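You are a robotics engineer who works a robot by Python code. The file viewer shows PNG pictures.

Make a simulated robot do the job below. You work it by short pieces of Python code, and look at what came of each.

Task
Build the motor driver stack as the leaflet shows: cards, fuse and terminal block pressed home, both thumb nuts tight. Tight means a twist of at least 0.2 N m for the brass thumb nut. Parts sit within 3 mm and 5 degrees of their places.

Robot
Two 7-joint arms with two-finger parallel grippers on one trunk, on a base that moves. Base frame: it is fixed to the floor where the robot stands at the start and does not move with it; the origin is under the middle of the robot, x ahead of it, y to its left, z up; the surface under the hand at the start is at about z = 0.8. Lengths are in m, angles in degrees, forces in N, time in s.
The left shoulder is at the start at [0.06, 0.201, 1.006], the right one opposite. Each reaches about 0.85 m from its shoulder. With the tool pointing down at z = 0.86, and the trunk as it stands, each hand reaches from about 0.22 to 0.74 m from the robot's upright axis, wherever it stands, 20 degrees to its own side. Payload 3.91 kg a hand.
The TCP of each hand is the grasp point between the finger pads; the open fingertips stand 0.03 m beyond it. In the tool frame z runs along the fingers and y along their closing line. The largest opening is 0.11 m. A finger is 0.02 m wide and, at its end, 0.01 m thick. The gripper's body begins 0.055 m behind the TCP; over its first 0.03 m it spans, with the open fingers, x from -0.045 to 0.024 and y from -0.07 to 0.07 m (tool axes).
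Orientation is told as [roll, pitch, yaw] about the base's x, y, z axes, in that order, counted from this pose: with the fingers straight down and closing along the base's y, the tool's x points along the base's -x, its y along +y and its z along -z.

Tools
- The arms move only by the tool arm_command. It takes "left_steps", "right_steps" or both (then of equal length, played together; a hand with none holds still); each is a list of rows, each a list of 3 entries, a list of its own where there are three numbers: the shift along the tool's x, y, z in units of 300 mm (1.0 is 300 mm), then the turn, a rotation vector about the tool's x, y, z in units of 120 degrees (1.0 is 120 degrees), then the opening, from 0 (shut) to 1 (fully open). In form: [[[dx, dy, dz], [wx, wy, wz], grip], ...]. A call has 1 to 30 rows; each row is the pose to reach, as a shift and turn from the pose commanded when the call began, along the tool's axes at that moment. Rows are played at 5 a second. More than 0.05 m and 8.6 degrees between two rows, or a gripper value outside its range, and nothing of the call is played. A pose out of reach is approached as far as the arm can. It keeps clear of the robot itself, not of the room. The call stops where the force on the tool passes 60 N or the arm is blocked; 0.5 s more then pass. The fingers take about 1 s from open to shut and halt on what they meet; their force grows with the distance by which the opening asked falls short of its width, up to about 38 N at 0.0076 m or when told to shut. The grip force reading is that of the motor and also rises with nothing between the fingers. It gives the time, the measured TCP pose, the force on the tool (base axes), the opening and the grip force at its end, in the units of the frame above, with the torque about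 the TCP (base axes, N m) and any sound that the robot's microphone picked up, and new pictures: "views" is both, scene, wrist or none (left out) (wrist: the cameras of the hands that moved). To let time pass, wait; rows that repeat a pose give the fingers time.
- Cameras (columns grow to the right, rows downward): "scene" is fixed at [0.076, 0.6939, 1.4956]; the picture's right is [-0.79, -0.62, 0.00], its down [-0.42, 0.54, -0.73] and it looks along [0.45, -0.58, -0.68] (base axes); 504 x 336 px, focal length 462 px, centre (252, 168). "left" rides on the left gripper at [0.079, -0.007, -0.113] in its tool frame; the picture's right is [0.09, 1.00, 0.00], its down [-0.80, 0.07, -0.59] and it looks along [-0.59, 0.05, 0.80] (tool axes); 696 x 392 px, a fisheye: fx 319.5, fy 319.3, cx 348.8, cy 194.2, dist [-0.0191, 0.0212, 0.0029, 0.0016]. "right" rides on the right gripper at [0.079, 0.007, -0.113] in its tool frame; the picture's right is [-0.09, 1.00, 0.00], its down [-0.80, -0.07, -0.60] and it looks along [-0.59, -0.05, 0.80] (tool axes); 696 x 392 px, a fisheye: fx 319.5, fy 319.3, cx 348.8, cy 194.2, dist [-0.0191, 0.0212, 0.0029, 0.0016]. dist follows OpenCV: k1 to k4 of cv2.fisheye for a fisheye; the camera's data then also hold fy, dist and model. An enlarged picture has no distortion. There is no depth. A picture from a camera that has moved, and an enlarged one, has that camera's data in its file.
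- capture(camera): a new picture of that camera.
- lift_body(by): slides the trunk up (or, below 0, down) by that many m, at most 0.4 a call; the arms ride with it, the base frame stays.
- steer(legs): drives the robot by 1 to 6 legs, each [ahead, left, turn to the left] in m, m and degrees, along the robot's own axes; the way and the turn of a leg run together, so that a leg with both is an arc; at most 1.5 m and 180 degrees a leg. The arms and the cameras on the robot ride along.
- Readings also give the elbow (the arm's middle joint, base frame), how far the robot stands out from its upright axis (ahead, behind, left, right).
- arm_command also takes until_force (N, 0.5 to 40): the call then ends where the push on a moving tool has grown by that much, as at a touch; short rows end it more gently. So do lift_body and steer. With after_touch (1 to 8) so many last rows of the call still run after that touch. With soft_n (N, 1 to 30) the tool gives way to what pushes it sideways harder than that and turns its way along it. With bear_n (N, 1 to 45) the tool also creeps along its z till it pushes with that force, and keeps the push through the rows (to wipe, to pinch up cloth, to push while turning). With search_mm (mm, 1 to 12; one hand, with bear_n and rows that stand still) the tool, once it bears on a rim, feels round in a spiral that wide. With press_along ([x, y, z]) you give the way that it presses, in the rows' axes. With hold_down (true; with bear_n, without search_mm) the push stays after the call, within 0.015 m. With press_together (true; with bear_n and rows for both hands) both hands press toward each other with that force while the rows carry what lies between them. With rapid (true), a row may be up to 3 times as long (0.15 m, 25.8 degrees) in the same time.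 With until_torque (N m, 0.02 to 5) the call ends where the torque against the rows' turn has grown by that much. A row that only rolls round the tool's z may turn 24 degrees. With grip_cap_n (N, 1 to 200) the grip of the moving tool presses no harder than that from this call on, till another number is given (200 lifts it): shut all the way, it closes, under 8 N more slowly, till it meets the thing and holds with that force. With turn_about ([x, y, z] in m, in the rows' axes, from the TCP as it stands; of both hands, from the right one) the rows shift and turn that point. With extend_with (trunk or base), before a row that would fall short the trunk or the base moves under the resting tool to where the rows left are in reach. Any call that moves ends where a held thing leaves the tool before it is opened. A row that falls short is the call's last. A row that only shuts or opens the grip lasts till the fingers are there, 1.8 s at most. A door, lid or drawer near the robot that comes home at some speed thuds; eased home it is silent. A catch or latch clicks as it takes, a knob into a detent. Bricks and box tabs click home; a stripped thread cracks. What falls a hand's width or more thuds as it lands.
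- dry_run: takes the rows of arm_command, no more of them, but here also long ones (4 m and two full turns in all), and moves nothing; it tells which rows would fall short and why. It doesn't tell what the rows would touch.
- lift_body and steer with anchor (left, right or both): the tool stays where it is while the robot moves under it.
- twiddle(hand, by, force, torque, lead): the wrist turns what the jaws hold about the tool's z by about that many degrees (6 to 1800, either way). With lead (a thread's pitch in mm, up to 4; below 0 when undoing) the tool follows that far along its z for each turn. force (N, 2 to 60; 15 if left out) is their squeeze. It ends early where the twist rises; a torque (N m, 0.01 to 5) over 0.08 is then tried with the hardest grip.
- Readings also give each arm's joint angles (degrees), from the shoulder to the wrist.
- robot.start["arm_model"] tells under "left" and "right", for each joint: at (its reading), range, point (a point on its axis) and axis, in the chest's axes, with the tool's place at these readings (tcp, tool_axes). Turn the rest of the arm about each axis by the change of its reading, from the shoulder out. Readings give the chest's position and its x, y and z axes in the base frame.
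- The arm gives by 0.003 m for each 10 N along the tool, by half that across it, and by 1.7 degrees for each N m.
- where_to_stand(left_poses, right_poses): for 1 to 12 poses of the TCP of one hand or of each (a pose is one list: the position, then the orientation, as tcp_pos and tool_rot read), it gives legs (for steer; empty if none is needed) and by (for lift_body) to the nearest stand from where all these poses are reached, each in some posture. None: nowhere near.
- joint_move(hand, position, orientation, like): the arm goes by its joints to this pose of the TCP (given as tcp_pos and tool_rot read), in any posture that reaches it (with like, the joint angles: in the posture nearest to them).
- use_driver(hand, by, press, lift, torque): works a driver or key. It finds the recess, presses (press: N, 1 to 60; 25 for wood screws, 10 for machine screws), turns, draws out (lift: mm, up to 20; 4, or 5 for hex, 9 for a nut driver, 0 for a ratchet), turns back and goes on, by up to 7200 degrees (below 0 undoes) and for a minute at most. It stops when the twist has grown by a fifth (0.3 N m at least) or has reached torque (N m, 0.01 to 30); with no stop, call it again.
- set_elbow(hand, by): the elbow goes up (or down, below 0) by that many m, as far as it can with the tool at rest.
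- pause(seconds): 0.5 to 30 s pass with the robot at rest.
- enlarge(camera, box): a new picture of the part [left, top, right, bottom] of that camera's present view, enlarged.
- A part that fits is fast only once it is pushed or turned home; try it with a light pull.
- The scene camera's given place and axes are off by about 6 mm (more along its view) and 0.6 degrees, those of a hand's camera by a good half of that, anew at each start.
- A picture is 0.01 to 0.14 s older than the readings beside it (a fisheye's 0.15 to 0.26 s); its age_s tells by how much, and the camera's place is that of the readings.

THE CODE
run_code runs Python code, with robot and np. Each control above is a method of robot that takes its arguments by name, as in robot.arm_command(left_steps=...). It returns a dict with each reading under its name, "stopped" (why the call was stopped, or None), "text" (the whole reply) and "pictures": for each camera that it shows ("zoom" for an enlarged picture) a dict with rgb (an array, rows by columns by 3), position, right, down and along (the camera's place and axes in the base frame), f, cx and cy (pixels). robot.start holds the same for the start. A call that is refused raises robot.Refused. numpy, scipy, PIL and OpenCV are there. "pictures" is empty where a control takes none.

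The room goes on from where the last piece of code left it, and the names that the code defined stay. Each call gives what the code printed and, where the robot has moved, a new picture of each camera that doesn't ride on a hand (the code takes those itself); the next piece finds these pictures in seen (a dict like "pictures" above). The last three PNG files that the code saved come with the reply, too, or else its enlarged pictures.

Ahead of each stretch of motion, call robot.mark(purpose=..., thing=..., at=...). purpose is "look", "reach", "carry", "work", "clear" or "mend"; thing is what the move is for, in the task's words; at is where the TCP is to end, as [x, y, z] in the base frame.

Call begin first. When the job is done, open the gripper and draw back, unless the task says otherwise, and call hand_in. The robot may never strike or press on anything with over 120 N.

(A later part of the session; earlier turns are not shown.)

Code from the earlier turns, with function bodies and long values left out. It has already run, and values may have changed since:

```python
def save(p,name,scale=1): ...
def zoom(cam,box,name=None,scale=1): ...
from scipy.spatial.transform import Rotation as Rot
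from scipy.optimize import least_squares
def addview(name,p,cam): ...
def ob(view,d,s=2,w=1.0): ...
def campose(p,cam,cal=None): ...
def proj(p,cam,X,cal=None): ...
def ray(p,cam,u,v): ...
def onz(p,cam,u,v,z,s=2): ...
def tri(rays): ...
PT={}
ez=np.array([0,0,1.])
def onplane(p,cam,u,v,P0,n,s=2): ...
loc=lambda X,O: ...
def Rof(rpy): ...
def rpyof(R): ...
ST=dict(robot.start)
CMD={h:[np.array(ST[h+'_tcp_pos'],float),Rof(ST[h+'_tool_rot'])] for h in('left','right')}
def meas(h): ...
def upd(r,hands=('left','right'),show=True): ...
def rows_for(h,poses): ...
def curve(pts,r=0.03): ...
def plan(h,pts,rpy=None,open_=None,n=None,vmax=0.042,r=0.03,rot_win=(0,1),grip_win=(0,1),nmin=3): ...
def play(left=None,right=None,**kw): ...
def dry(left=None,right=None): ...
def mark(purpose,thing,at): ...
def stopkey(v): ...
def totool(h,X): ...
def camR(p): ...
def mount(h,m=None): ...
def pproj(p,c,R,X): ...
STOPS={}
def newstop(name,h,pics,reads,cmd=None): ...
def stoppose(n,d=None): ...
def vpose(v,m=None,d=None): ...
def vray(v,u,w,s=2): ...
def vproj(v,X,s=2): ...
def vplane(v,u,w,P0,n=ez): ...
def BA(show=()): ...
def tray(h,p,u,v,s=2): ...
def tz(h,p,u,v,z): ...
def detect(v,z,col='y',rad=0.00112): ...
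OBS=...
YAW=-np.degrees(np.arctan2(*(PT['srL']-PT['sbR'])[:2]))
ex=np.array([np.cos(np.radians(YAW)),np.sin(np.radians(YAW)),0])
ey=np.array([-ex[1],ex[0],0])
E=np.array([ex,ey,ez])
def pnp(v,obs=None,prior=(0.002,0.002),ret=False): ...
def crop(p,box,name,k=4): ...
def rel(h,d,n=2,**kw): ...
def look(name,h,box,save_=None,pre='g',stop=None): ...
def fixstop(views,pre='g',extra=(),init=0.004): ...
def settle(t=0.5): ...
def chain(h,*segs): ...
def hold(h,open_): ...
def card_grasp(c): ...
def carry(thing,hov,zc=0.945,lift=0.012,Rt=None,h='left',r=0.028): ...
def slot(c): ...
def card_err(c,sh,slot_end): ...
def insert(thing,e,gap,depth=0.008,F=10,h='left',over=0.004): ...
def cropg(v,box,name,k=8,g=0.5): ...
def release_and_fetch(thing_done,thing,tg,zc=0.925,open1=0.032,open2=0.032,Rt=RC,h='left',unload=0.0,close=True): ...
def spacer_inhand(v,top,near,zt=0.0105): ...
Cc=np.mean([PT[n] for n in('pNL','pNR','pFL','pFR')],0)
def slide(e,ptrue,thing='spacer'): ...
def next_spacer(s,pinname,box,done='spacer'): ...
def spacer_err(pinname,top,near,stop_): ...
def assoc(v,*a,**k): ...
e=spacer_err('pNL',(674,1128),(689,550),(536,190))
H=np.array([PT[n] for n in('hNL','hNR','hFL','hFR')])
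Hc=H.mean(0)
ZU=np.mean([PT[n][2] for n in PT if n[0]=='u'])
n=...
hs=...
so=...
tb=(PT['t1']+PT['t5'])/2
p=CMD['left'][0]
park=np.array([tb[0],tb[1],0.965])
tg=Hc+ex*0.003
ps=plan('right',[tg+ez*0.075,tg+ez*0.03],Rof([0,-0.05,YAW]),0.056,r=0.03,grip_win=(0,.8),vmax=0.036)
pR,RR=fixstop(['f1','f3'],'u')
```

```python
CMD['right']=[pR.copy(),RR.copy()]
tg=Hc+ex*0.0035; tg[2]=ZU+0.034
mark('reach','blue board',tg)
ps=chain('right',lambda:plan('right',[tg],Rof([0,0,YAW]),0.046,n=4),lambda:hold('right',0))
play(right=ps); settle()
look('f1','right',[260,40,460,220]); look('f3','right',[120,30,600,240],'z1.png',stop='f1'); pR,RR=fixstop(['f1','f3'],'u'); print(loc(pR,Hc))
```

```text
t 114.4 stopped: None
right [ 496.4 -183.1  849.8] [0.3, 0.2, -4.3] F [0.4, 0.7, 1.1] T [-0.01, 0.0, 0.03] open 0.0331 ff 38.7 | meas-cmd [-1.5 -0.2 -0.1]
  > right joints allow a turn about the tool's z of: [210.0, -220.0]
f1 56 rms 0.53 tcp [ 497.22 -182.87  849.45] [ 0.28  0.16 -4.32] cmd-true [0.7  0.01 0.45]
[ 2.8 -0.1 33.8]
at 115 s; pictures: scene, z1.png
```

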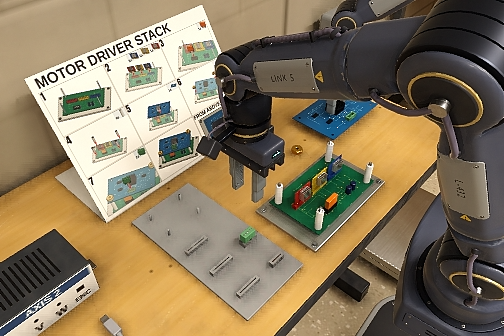

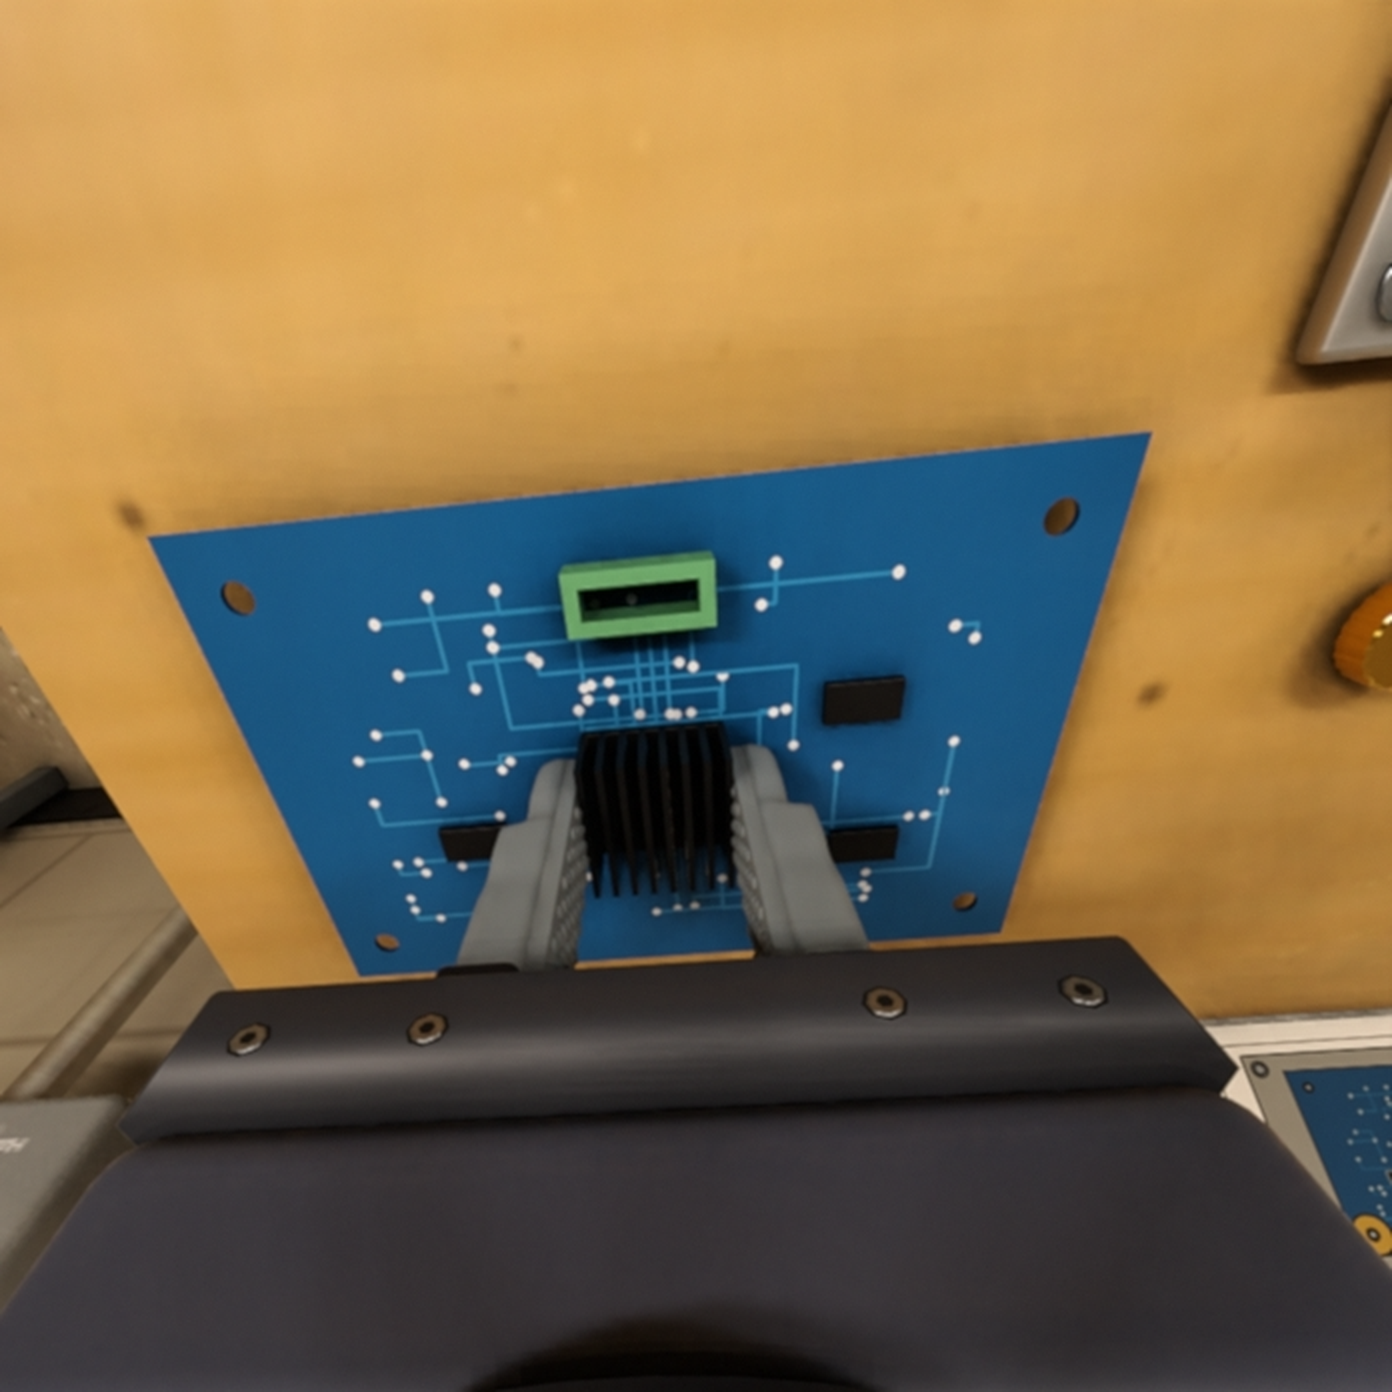

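```python
BH=(RR.T@(Hc*[1,1,0]+ez*ZU-pR),RR.T@E.T)   # board centre and axes in the tool frame
hov=Cc+ex*0.0028-ey*0.0001+np.array([0.0007,0,0]); hov[2]=0.8825+0.0336
carry('blue board',hov,zc=0.95,h='right',lift=0.008,r=0.025)
look('f3','right',[120,30,600,240],'z1.png')
look('d3','scene',[255,135,395,235],'z2.png')
look('d1','left',[180,100,520,260],'z3.png');
```

```text
t 118.8 stopped: None
right [371.1  81.7 918.3] [0.3, 0.1, -4.4] F [0.7, 0.3, -0.6] T [-0.01, -0.02, -0.01] open 0.0331 ff 37.6 | meas-cmd [-0.6 -0.2  2.2]
  > right joints allow a turn about the tool's z of: [170.0, -270.0]
at 119 s; pictures: scene, z1.png, z2.png, z3.png
```

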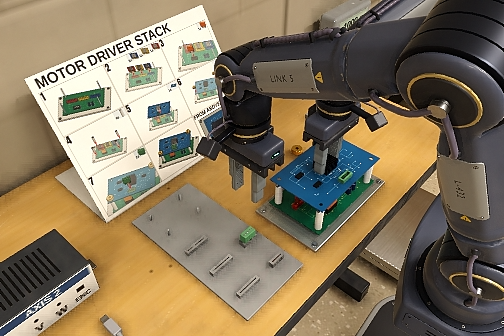

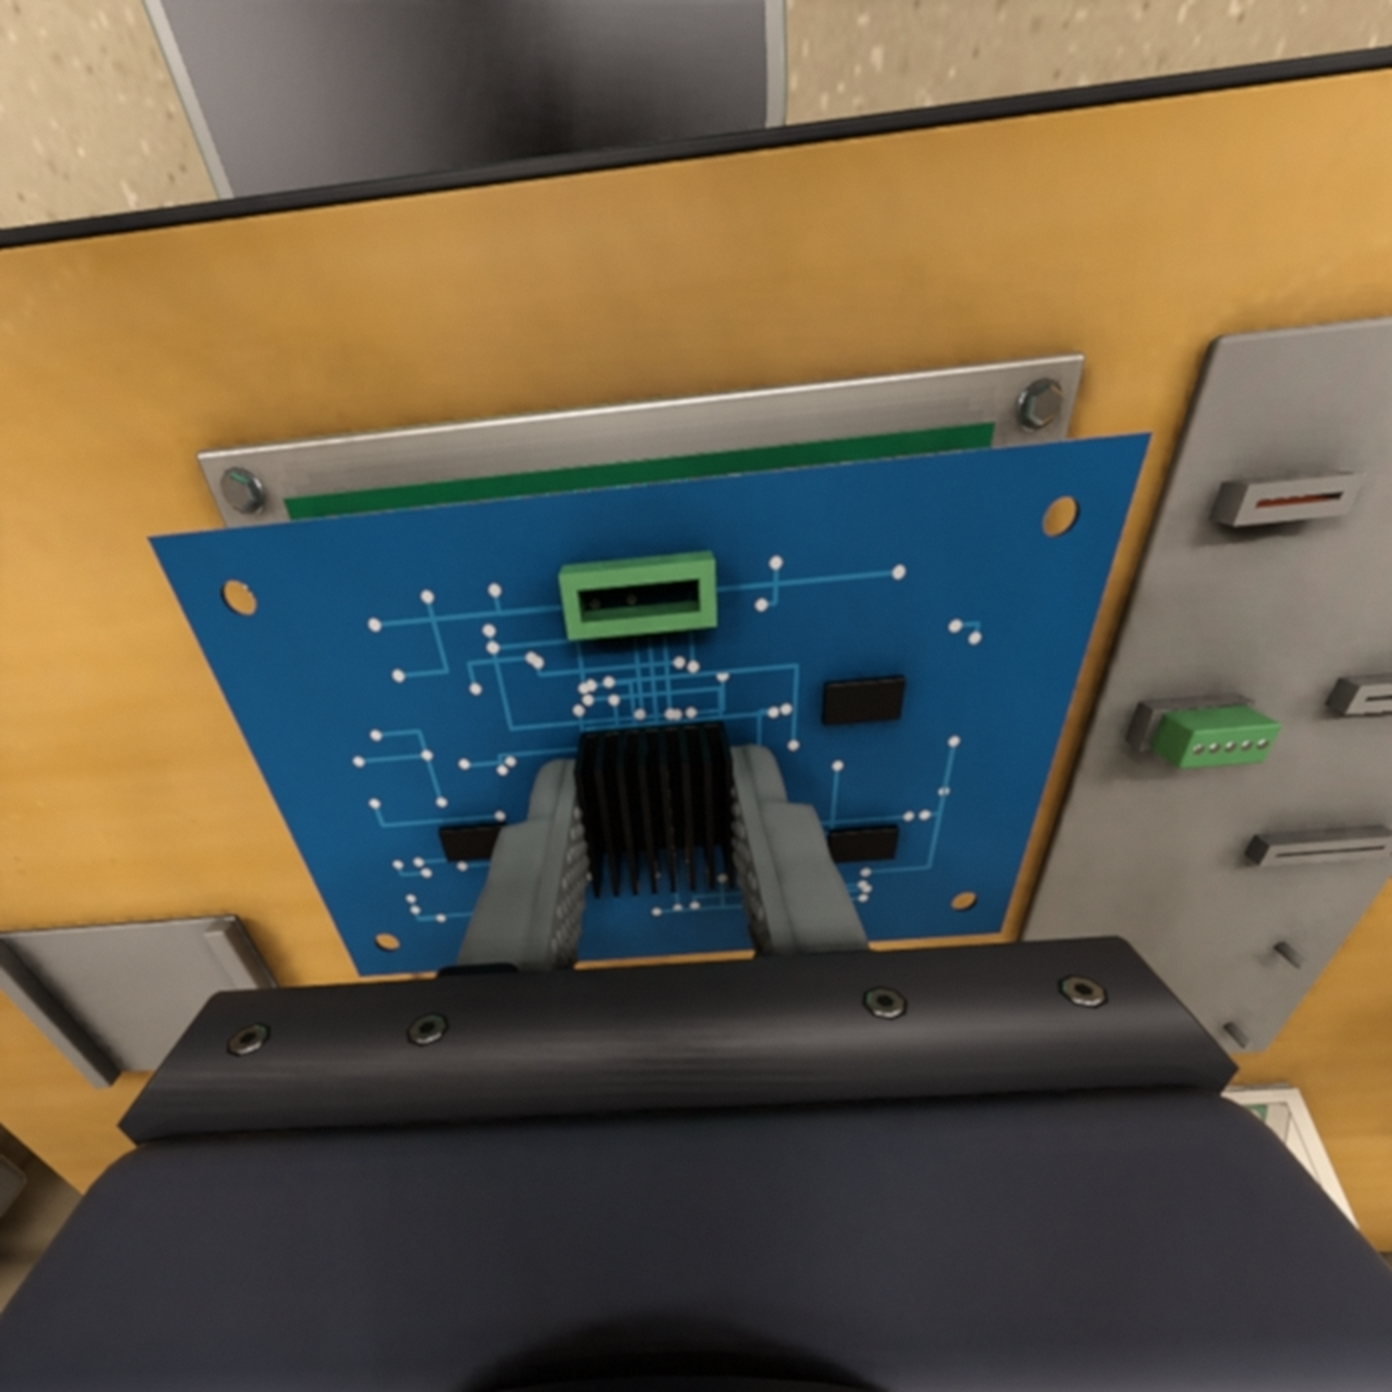

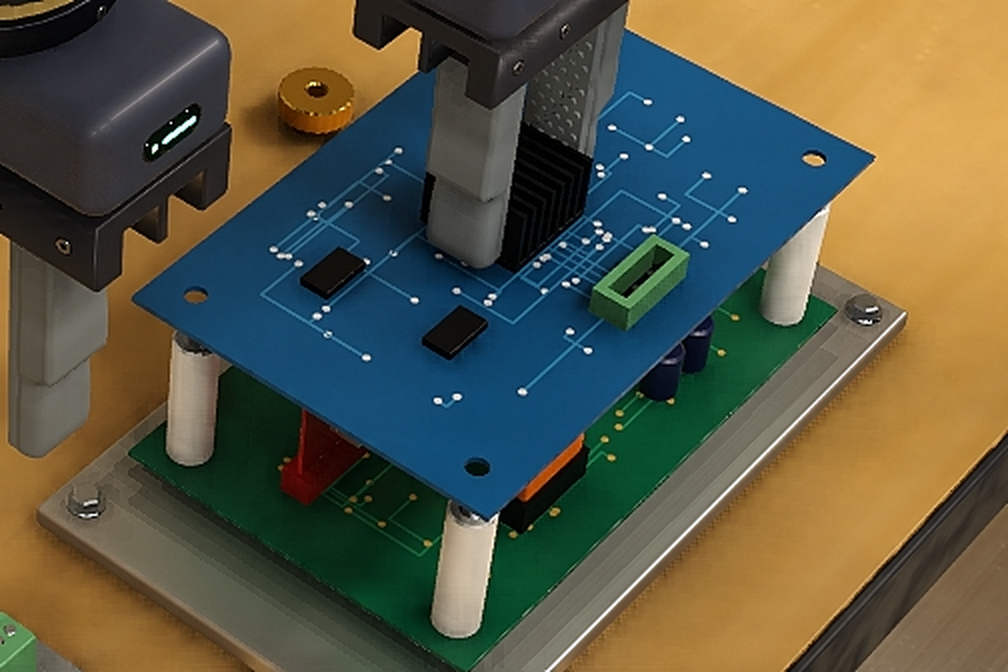

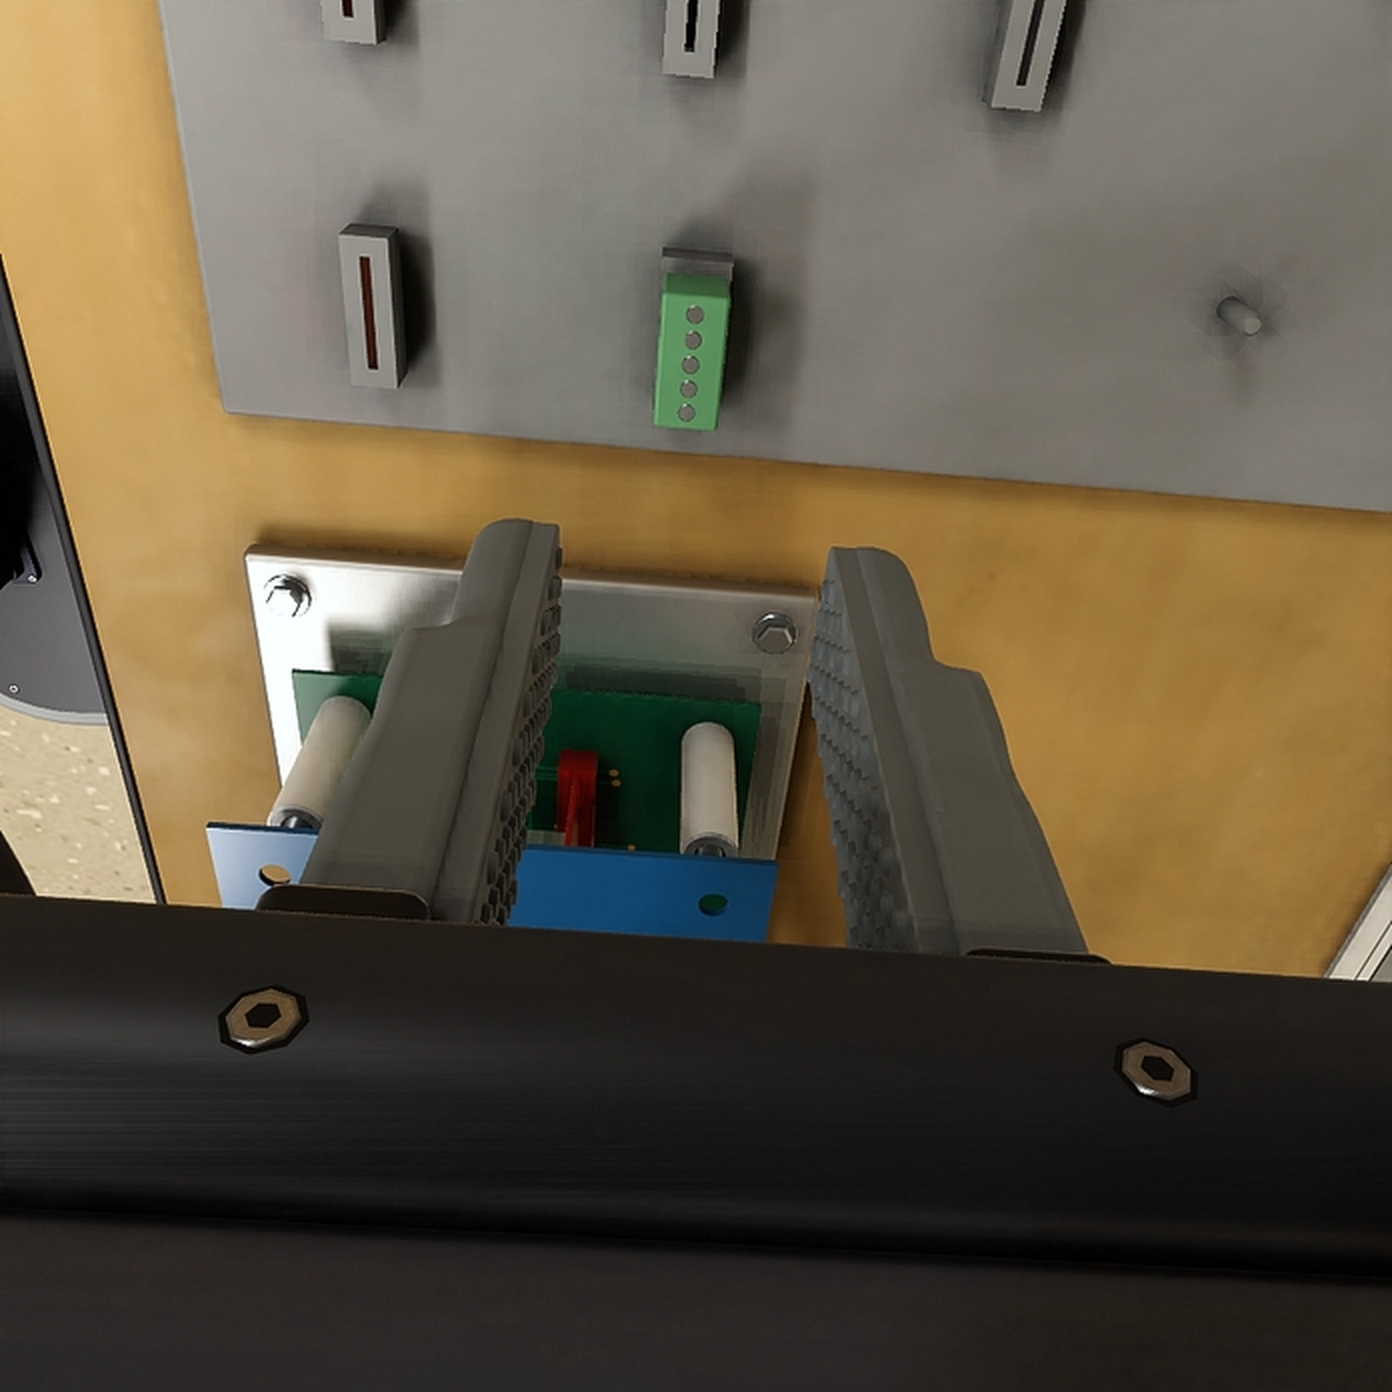

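```python
def addpt(n,obs):
    PT[n]=tri([vray(v,*uv) for v,uv in obs]); print(n,np.round(PT[n]*1000,2),[np.round(np.linalg.norm(vproj(v,PT[n])[0]-uv),1) for v,uv in obs])
addpt('qNR',[('zr1',(204,368)),('zl2',(131,71)),('b2',(387,626))])
addpt('qNL',[('zr1',(1181,350)),('zl2',(1135,273)),('b2',(1248,516)),('c2',(254,377))])
addpt('qFL',[('zl2',(1199,901)),('c2',(1050,455)),('zb',(219,378))])
addpt('bNR',[('zr1',(124,355)),('b2',(307,634)),('zb',(831,253)),('zl2',(72,41))])
addpt('bNL',[('zr1',(1248,335)),('zl2',(1220,278)),('c2',(233,240)),('zb',(473,606))])
addpt('bFL',[('zl2',(1275,915)),('c2',(1087,332)),('zb',(184,414))])
UL={n:E@(PT[n]-(Hc*[1,1,0]+ez*ZU)) for n in PT if n[0]=='u' or n in('hNL','hNR','hFL','hFR')}
for n in UL: UL[n][2]=0
UL.update(hNL=np.array([-.049,.0849,0]),hNR=np.array([-.049,-.0849,0]),hFL=np.array([.049,.0849,0]),hFR=np.array([.049,-.0849,0]))
def setboard(c,Rb):
    for n in UL: PT[n]=c+Rb@UL[n]
pR,RR=fixstop(['f3'],None,extra=[('f3','qNL',994,423),('f3','qNR',284,499),('f3','bNL',1044,404),('f3','bNR',239,490),('f3','t1',1199,748),('f3','t5',1263,743)])
c,Rb=pR+RR@BH[0],RR@BH[1]; setboard(c,Rb); print('right only',loc(c,Cc),np.round(Rot.from_matrix(E@Rb).as_rotvec(degrees=True),2))
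pL,RL=fixstop(['d1'],None,extra=[('d1','qNL',293,673),('d1','qFL',760,703),('d1','bNL',284,598),('d1','bFL',774,636),('d1','t1',686,412),('d1','t5',695,314)])
so=assoc('d3','u'); print(len(so),pnp('d3',so))
print('left',vproj('d1',PT['hFL']),(713,904),vproj('d1',PT['hNL']),(274,875))
def fitboard(obs,c,Rb):
    def res(d):
        Rn=Rot.from_rotvec(d[3:]).as_matrix()@Rb
        return np.concatenate([(vproj(o[0],c+d[:3]+Rn@UL[o[1]],1)[0]-o[2:4])*o[4]/0.4 for o in obs]+[d/np.array([.0005]*3+[.002]*3)])
    q=least_squares(res,np.zeros(6),x_scale=1e-3,loss='soft_l1'); return c+q.x[:3],Rot.from_rotvec(q.x[3:]).as_matrix()@Rb
c2_,Rb2=fitboard(so+[('d1','hFL',713/2,904/2,1.),('d1','hNL',274/2,875/2,1.)],c,Rb); setboard(c2_,Rb2)
print('joint',loc(c2_,Cc),np.round(Rot.from_matrix(E@Rb2).as_rotvec(degrees=True),2),pnp('d3',so))
for k in('NL','NR','FL','FR'): print(k,loc(PT['h'+k],PT['p'+k]))
```

```text
qNR [299.91 -11.18 818.78] [np.float64(1.2), np.float64(1.1), np.float64(0.9)]
qNL [314.   184.35 819.03] [np.float64(0.7), np.float64(2.1), np.float64(0.7), np.float64(3.7)]
qFL [437.15 174.95 818.24] [np.float64(1.0), np.float64(0.7), np.float64(0.5)]
bNR [296.46 -26.79 811.28] [np.float64(1.4), np.float64(1.9), np.float64(2.2), np.float64(5.2)]
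bNL [312.91 200.74 812.39] [np.float64(0.7), np.float64(1.9), np.float64(2.3), np.float64(1.7)]
bFL [440.65 191.18 811.01] [np.float64(1.4), np.float64(3.2), np.float64(0.5)]
f3 6 rms 1.74 tcp [371.39  82.92 918.27] [ 0.33  0.11 -4.43] cmd-true [ 0.33 -1.   -2.17]
right only [ 0.3  1.  11. ] [ 0.05 -0.04 -0.1 ]
d1 6 rms 2.28 tcp [417.38 270.21 966.24] [  0.06  -0.03 -94.12] cmd-true [-0.33 -1.16 -1.24]
31 (31, array([ 0.23, -0.89]), array([0.09, 0.1 ]))
left [[712.08492834 904.63975248]] (713, 904) [[274.31495307 875.01814519]] (274, 875)
joint [ 0.3  1.2 10.4] [ 0.09  0.03 -0.07] (31, array([ 0.  , -0.02]), array([0.07, 0.07]))
NL [0.5 1.3 9.3]
NR [ 0.2  1.1 11.8]
FL [ 0.3  1.1 11.9]
FR [0.2 1.2 8.6]
at 119 s; pictures: none, as the robot has not moved
```

```python
p,R=CMD['right']; q=p-ex*0.0003-ey*0.001-ez*0.0052
mark('carry','blue board',q-ez*0.009)
Rn=Rot.from_euler('z',0.07,degrees=True).as_matrix()@R
play(right=plan('right',[q],Rn,n=2),until_force=4); settle()
look('f3','right',[120,30,600,240])
look('f4','right',[500,20,620,120],'z1.png',stop='f3'); look('f5','right',[110,55,230,165],'z2.png',stop='f3')
look('d3','scene',[255,135,395,235],'z3.png');
```

```text
t 120.2 stopped: None
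right [371.6  81.7 911.4] [0.3, 0.1, -4.4] F [0.2, -0.6, -0.9] T [0.03, -0.03, 0.02] open 0.0331 ff 37.9 | meas-cmd [0.3 0.8 0.5]
  > right joints allow a turn about the tool's z of: [170.0, -270.0]
at 121 s; pictures: scene, z1.png, z2.png, z3.png
```

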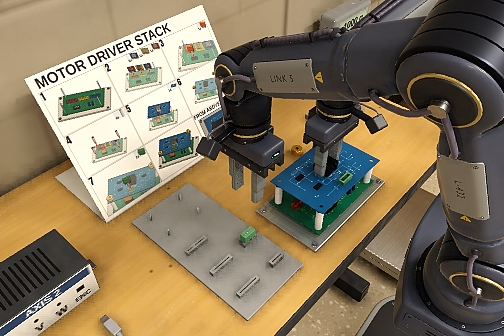

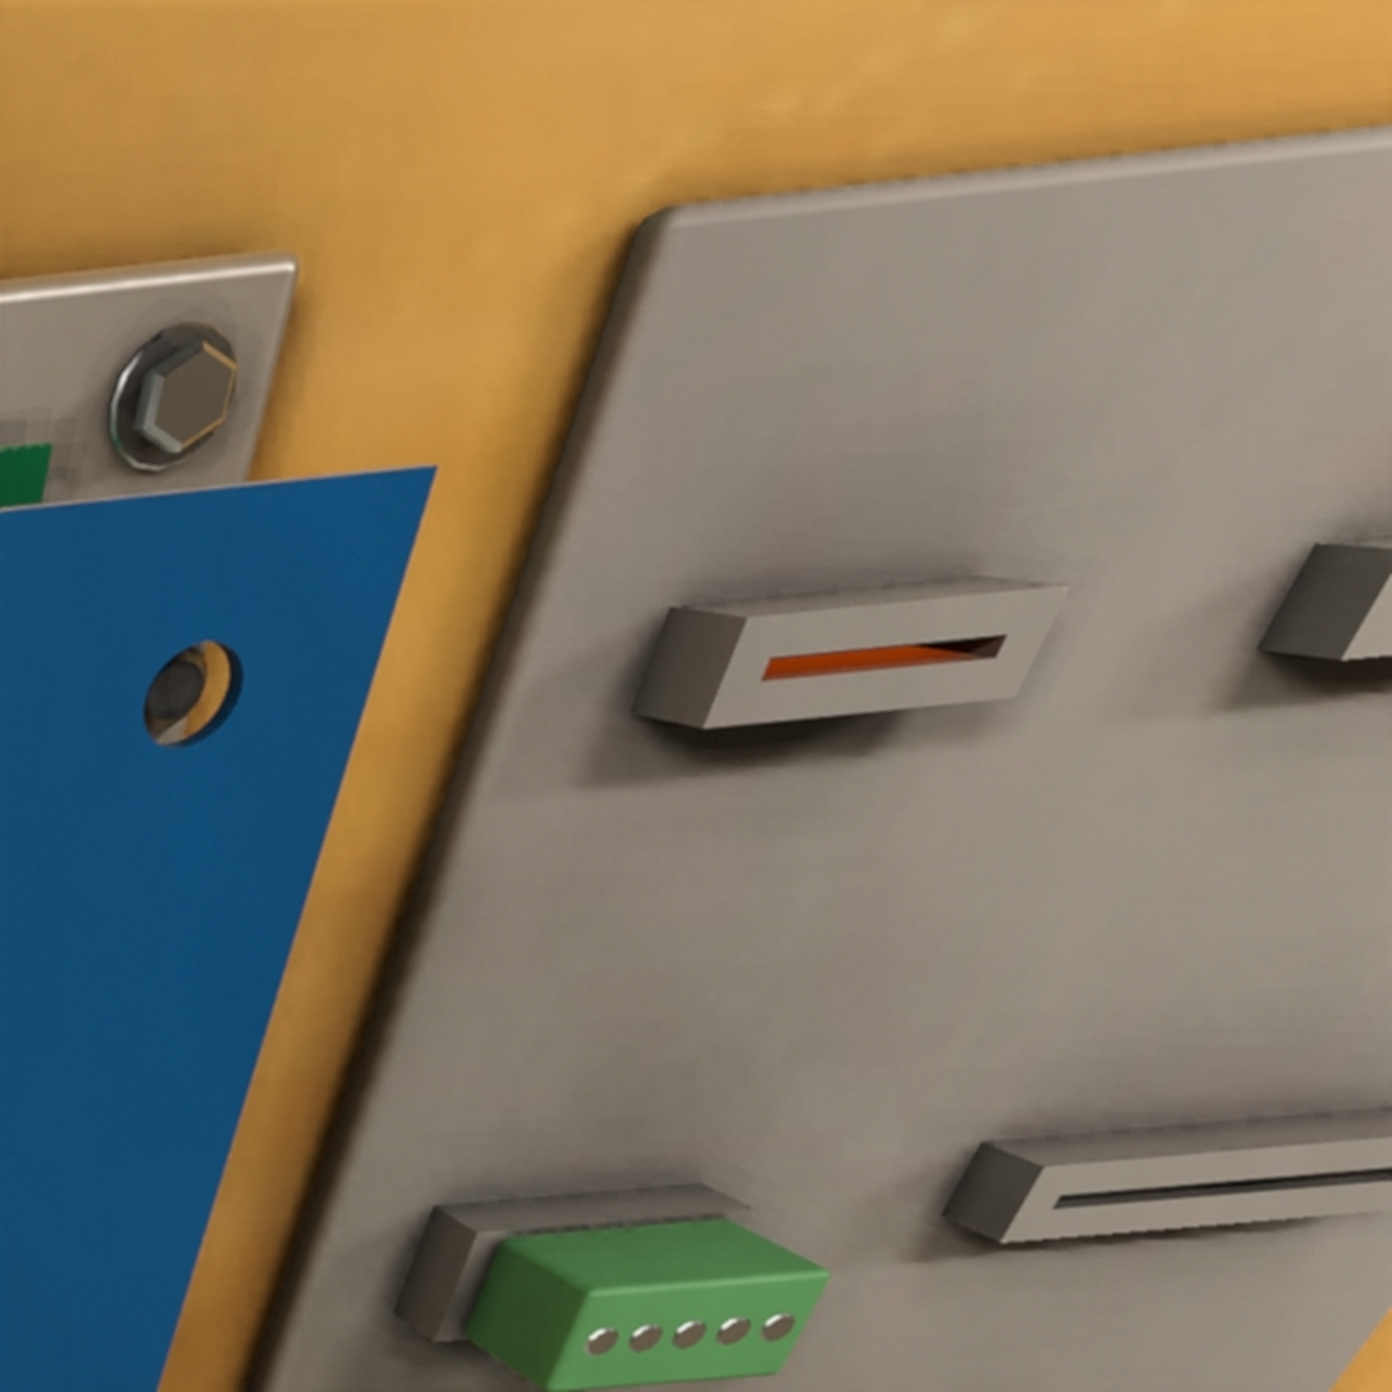

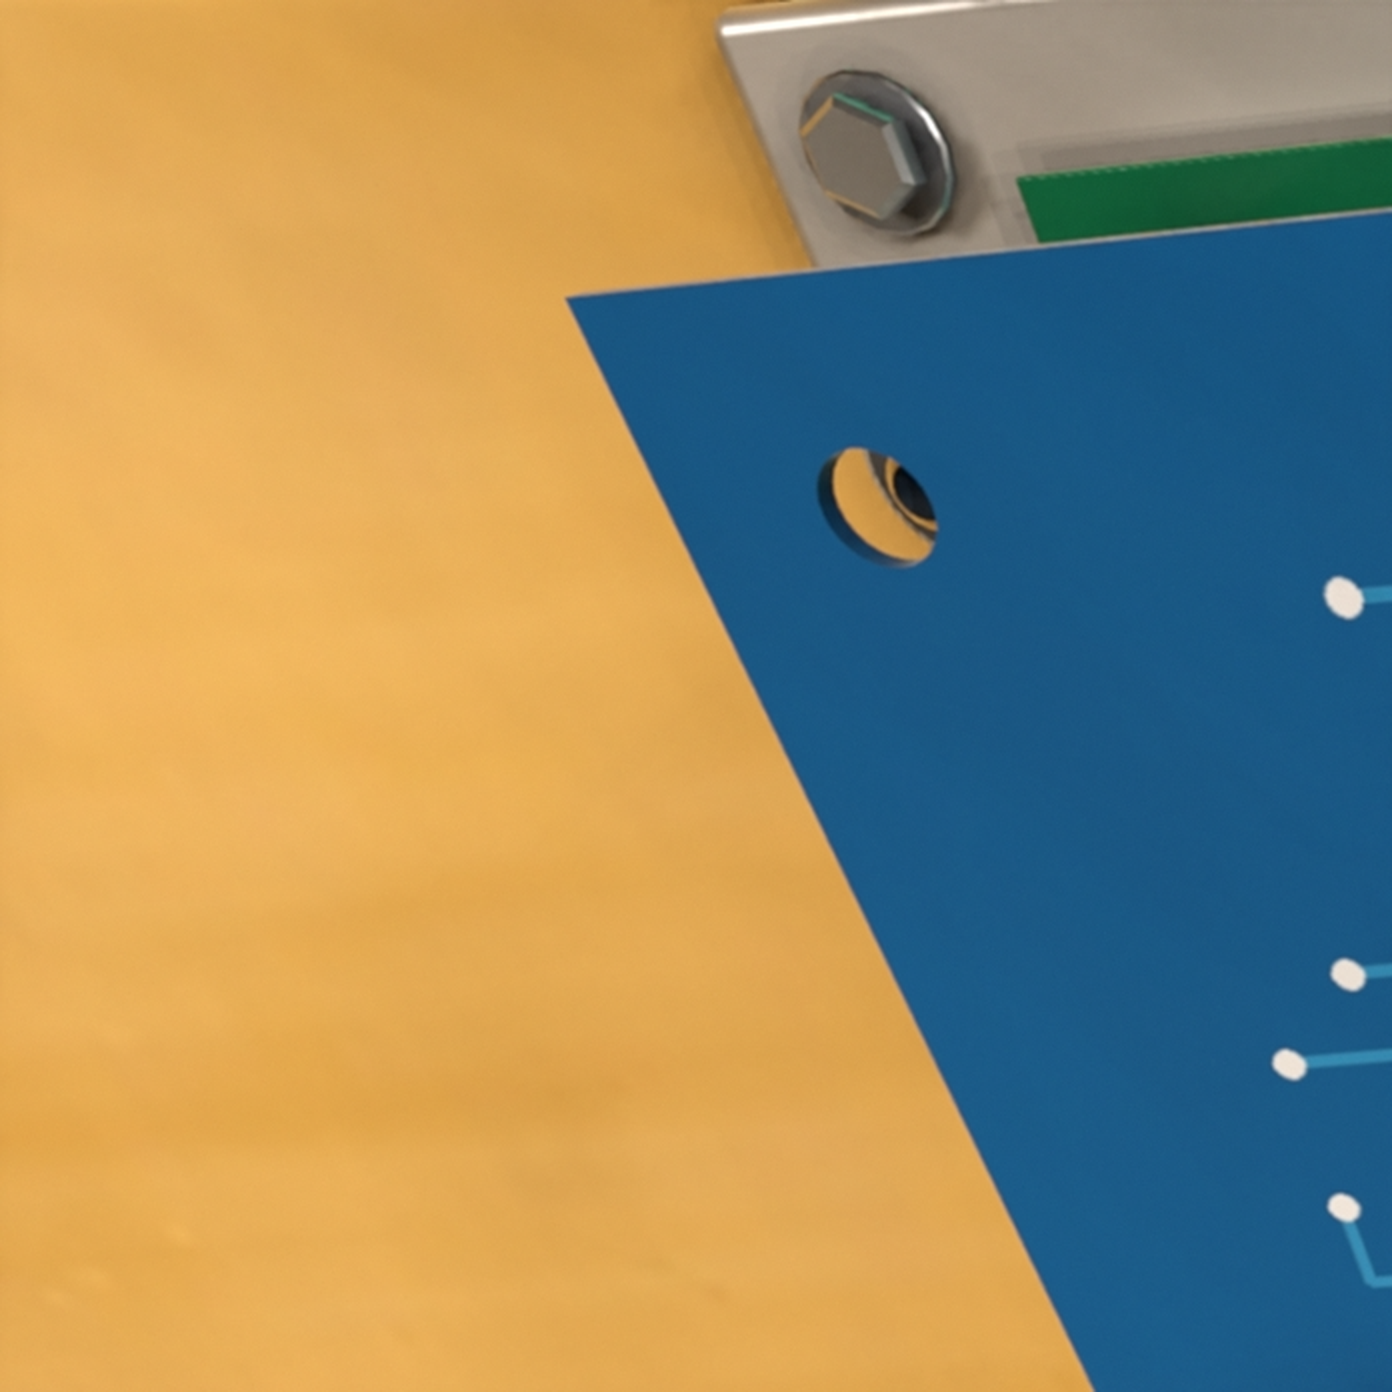

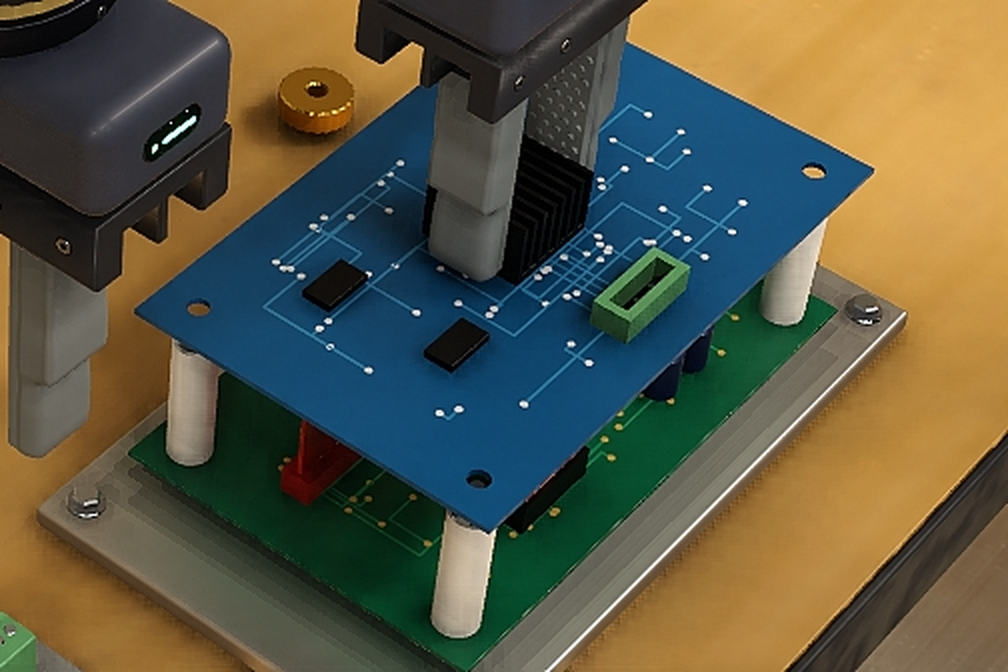

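```python
pR,RR=fixstop(['f3'],None,extra=[('f4','pNL',178,685),('f5','pNR',917,492),('f4','qNL',52,445),('f5','qNR',1016,180),('f4','t1',602,1341),('f4','t5',778,1327)])
c,Rb=pR+RR@BH[0],RR@BH[1]; setboard(c,Rb); print('right only',loc(c,Cc),np.round(Rot.from_matrix(E@Rb).as_rotvec(degrees=True),2))
print(vproj('f4',PT['hNL']),vproj('f4',PT['pNL']),vproj('f5',PT['hNR']),vproj('f5',PT['pNR']))
so=assoc('d3','u'); print(pnp('d3',so))
c2_,Rb2=fitboard(so,c,Rb); setboard(c2_,Rb2); print('joint',loc(c2_,Cc),np.round(Rot.from_matrix(E@Rb2).as_rotvec(degrees=True),2))
for k in('NL','NR','FL','FR'): print(k,loc(PT['h'+k],PT['p'+k]))
```

```text
f3 6 rms 4.11 tcp [370.84  81.33 911.02] [ 0.65  0.13 -4.4 ] cmd-true [ 0.5  -0.39 -0.12]
right only [-0.1 -0.4  3.7] [ 0.37 -0.03 -0.07]
[[193.38850167 691.8300577 ]] [[176.87261681 684.8461603 ]] [[873.02307747 505.71913143]] [[918.10669038 491.42070375]]
(31, array([0.17, 1.11]), array([0.12, 0.34]))
joint [ 0.2 -0.5  4.3] [ 0.05  0.02 -0.08]
NL [ 0.4 -0.4  3.2]
NR [ 0.  -0.6  5.8]
FL [ 0.2 -0.7  5.8]
FR [ 0.1 -0.5  2.6]
at 121 s; pictures: none, as the robot has not moved
```

```python
STOPS['f3']['d']=np.zeros(6); STOPS['f3']['p']=c2_-RR@BH[0]; STOPS['f3']['R']=Rof([0.3,0.1,-4.38])
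for zb_ in (0.8775,0.878,0.8785):
    print(zb_,'NL',loc(vplane('f4',193,693,zb_),vplane('f4',178,685,PT['pNL'][2])),'NR',loc(vplane('f5',878.5,507,zb_),vplane('f5',917,492,PT['pNR'][2])))
```

```text
0.8775 NL [ 0.2 -0.1  2.5] NR [-0.3  0.3  5.3]
0.878 NL [ 0.1 -0.4  3. ] NR [-0.4  0.6  5.8]
0.8785 NL [ 0.  -0.7  3.5] NR [-0.5  0.9  6.3]
at 121 s; pictures: none, as the robot has not moved
```

```python
p,R=CMD['right']; mark('carry','blue board',p-ez*0.009)
r=play(right=[(p-ez*d,R,0.0) for d in np.arange(0.002,0.0125,0.002)],until_force=5)
settle(); print(ST['right_mean force'])
look('d3','scene',[255,135,395,235],'z3.png');
```

```text
t 122.7 stopped: stopped in row 6 (right hand): the force on the tool changed by as much as was asked; the commanded pose now lies on the row's line, as far along as the tool got
right [370.5  81.8 902.8] [0.3, 0.1, -4.4] F [0.3, 0.3, -0.4] T [0.0, 0.0, 0.02] open 0.0331 ff 37.2 | meas-cmd [0. 0. 0.]
  > right joints allow a turn about the tool's z of: [170.0, -270.0]
  > stopped in row 6 (right hand): the force on the tool changed by as much as was asked; the commanded pose now lies on the row's line, as far along as the tool got
[0.29, -0.03, -0.87]
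at 123 s; pictures: scene, z3.png
```

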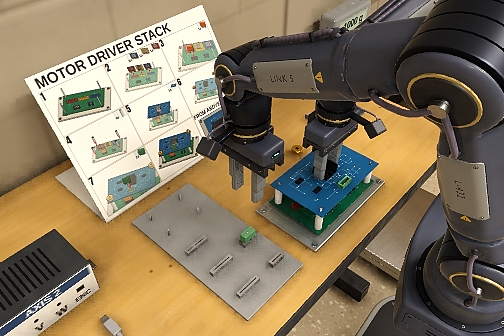

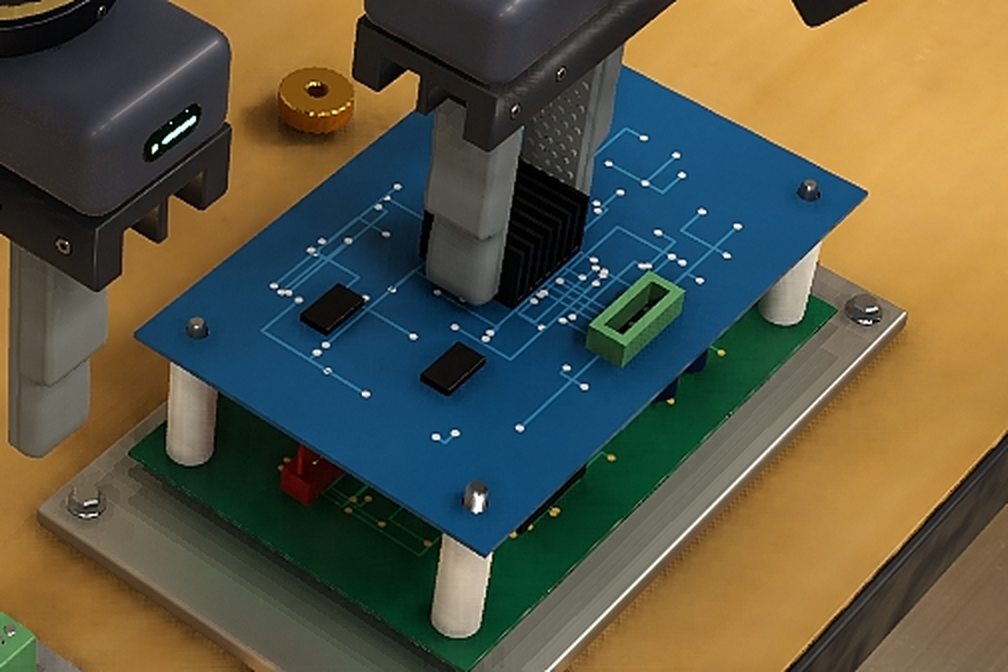

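```python
CMD['right'][1]=Rof([0.1,0.0,-4.3])
p=CMD['right'][0]; wait=np.array([0.60,-0.225,0.95])
mark('clear','blue board',wait)
ps=chain('right',lambda:hold('right',0.046),lambda:plan('right',[[p[0],p[1],0.962],wait],Rof([0,0,-4]),0.046,r=0.03,rot_win=(.3,.9),vmax=0.04))
dry(right=ps)
play(right=ps); settle()
look('d3','scene',[262,140,392,227],'z3.png')
look('n1','right',[290,130,410,250],'z1.png')
Rw=robot.capture(camera='right')['pictures']['right']; save(Rw,'z2.png',2)
```

```text
every row is in reach
t 127.2 stopped: None
right [ 600.5 -225.6  949.5] [0.0, 0.1, -4.0] F [-0.3, -1.0, 1.1] T [0.01, -0.02, 0.03] open 0.0459 ff 0.0 | meas-cmd [ 0.5 -0.6 -0.5]
  > right joints allow a turn about the tool's z of: [190.0, -200.0]
at 128 s; pictures: scene, z3.png, z1.png, z2.png
```

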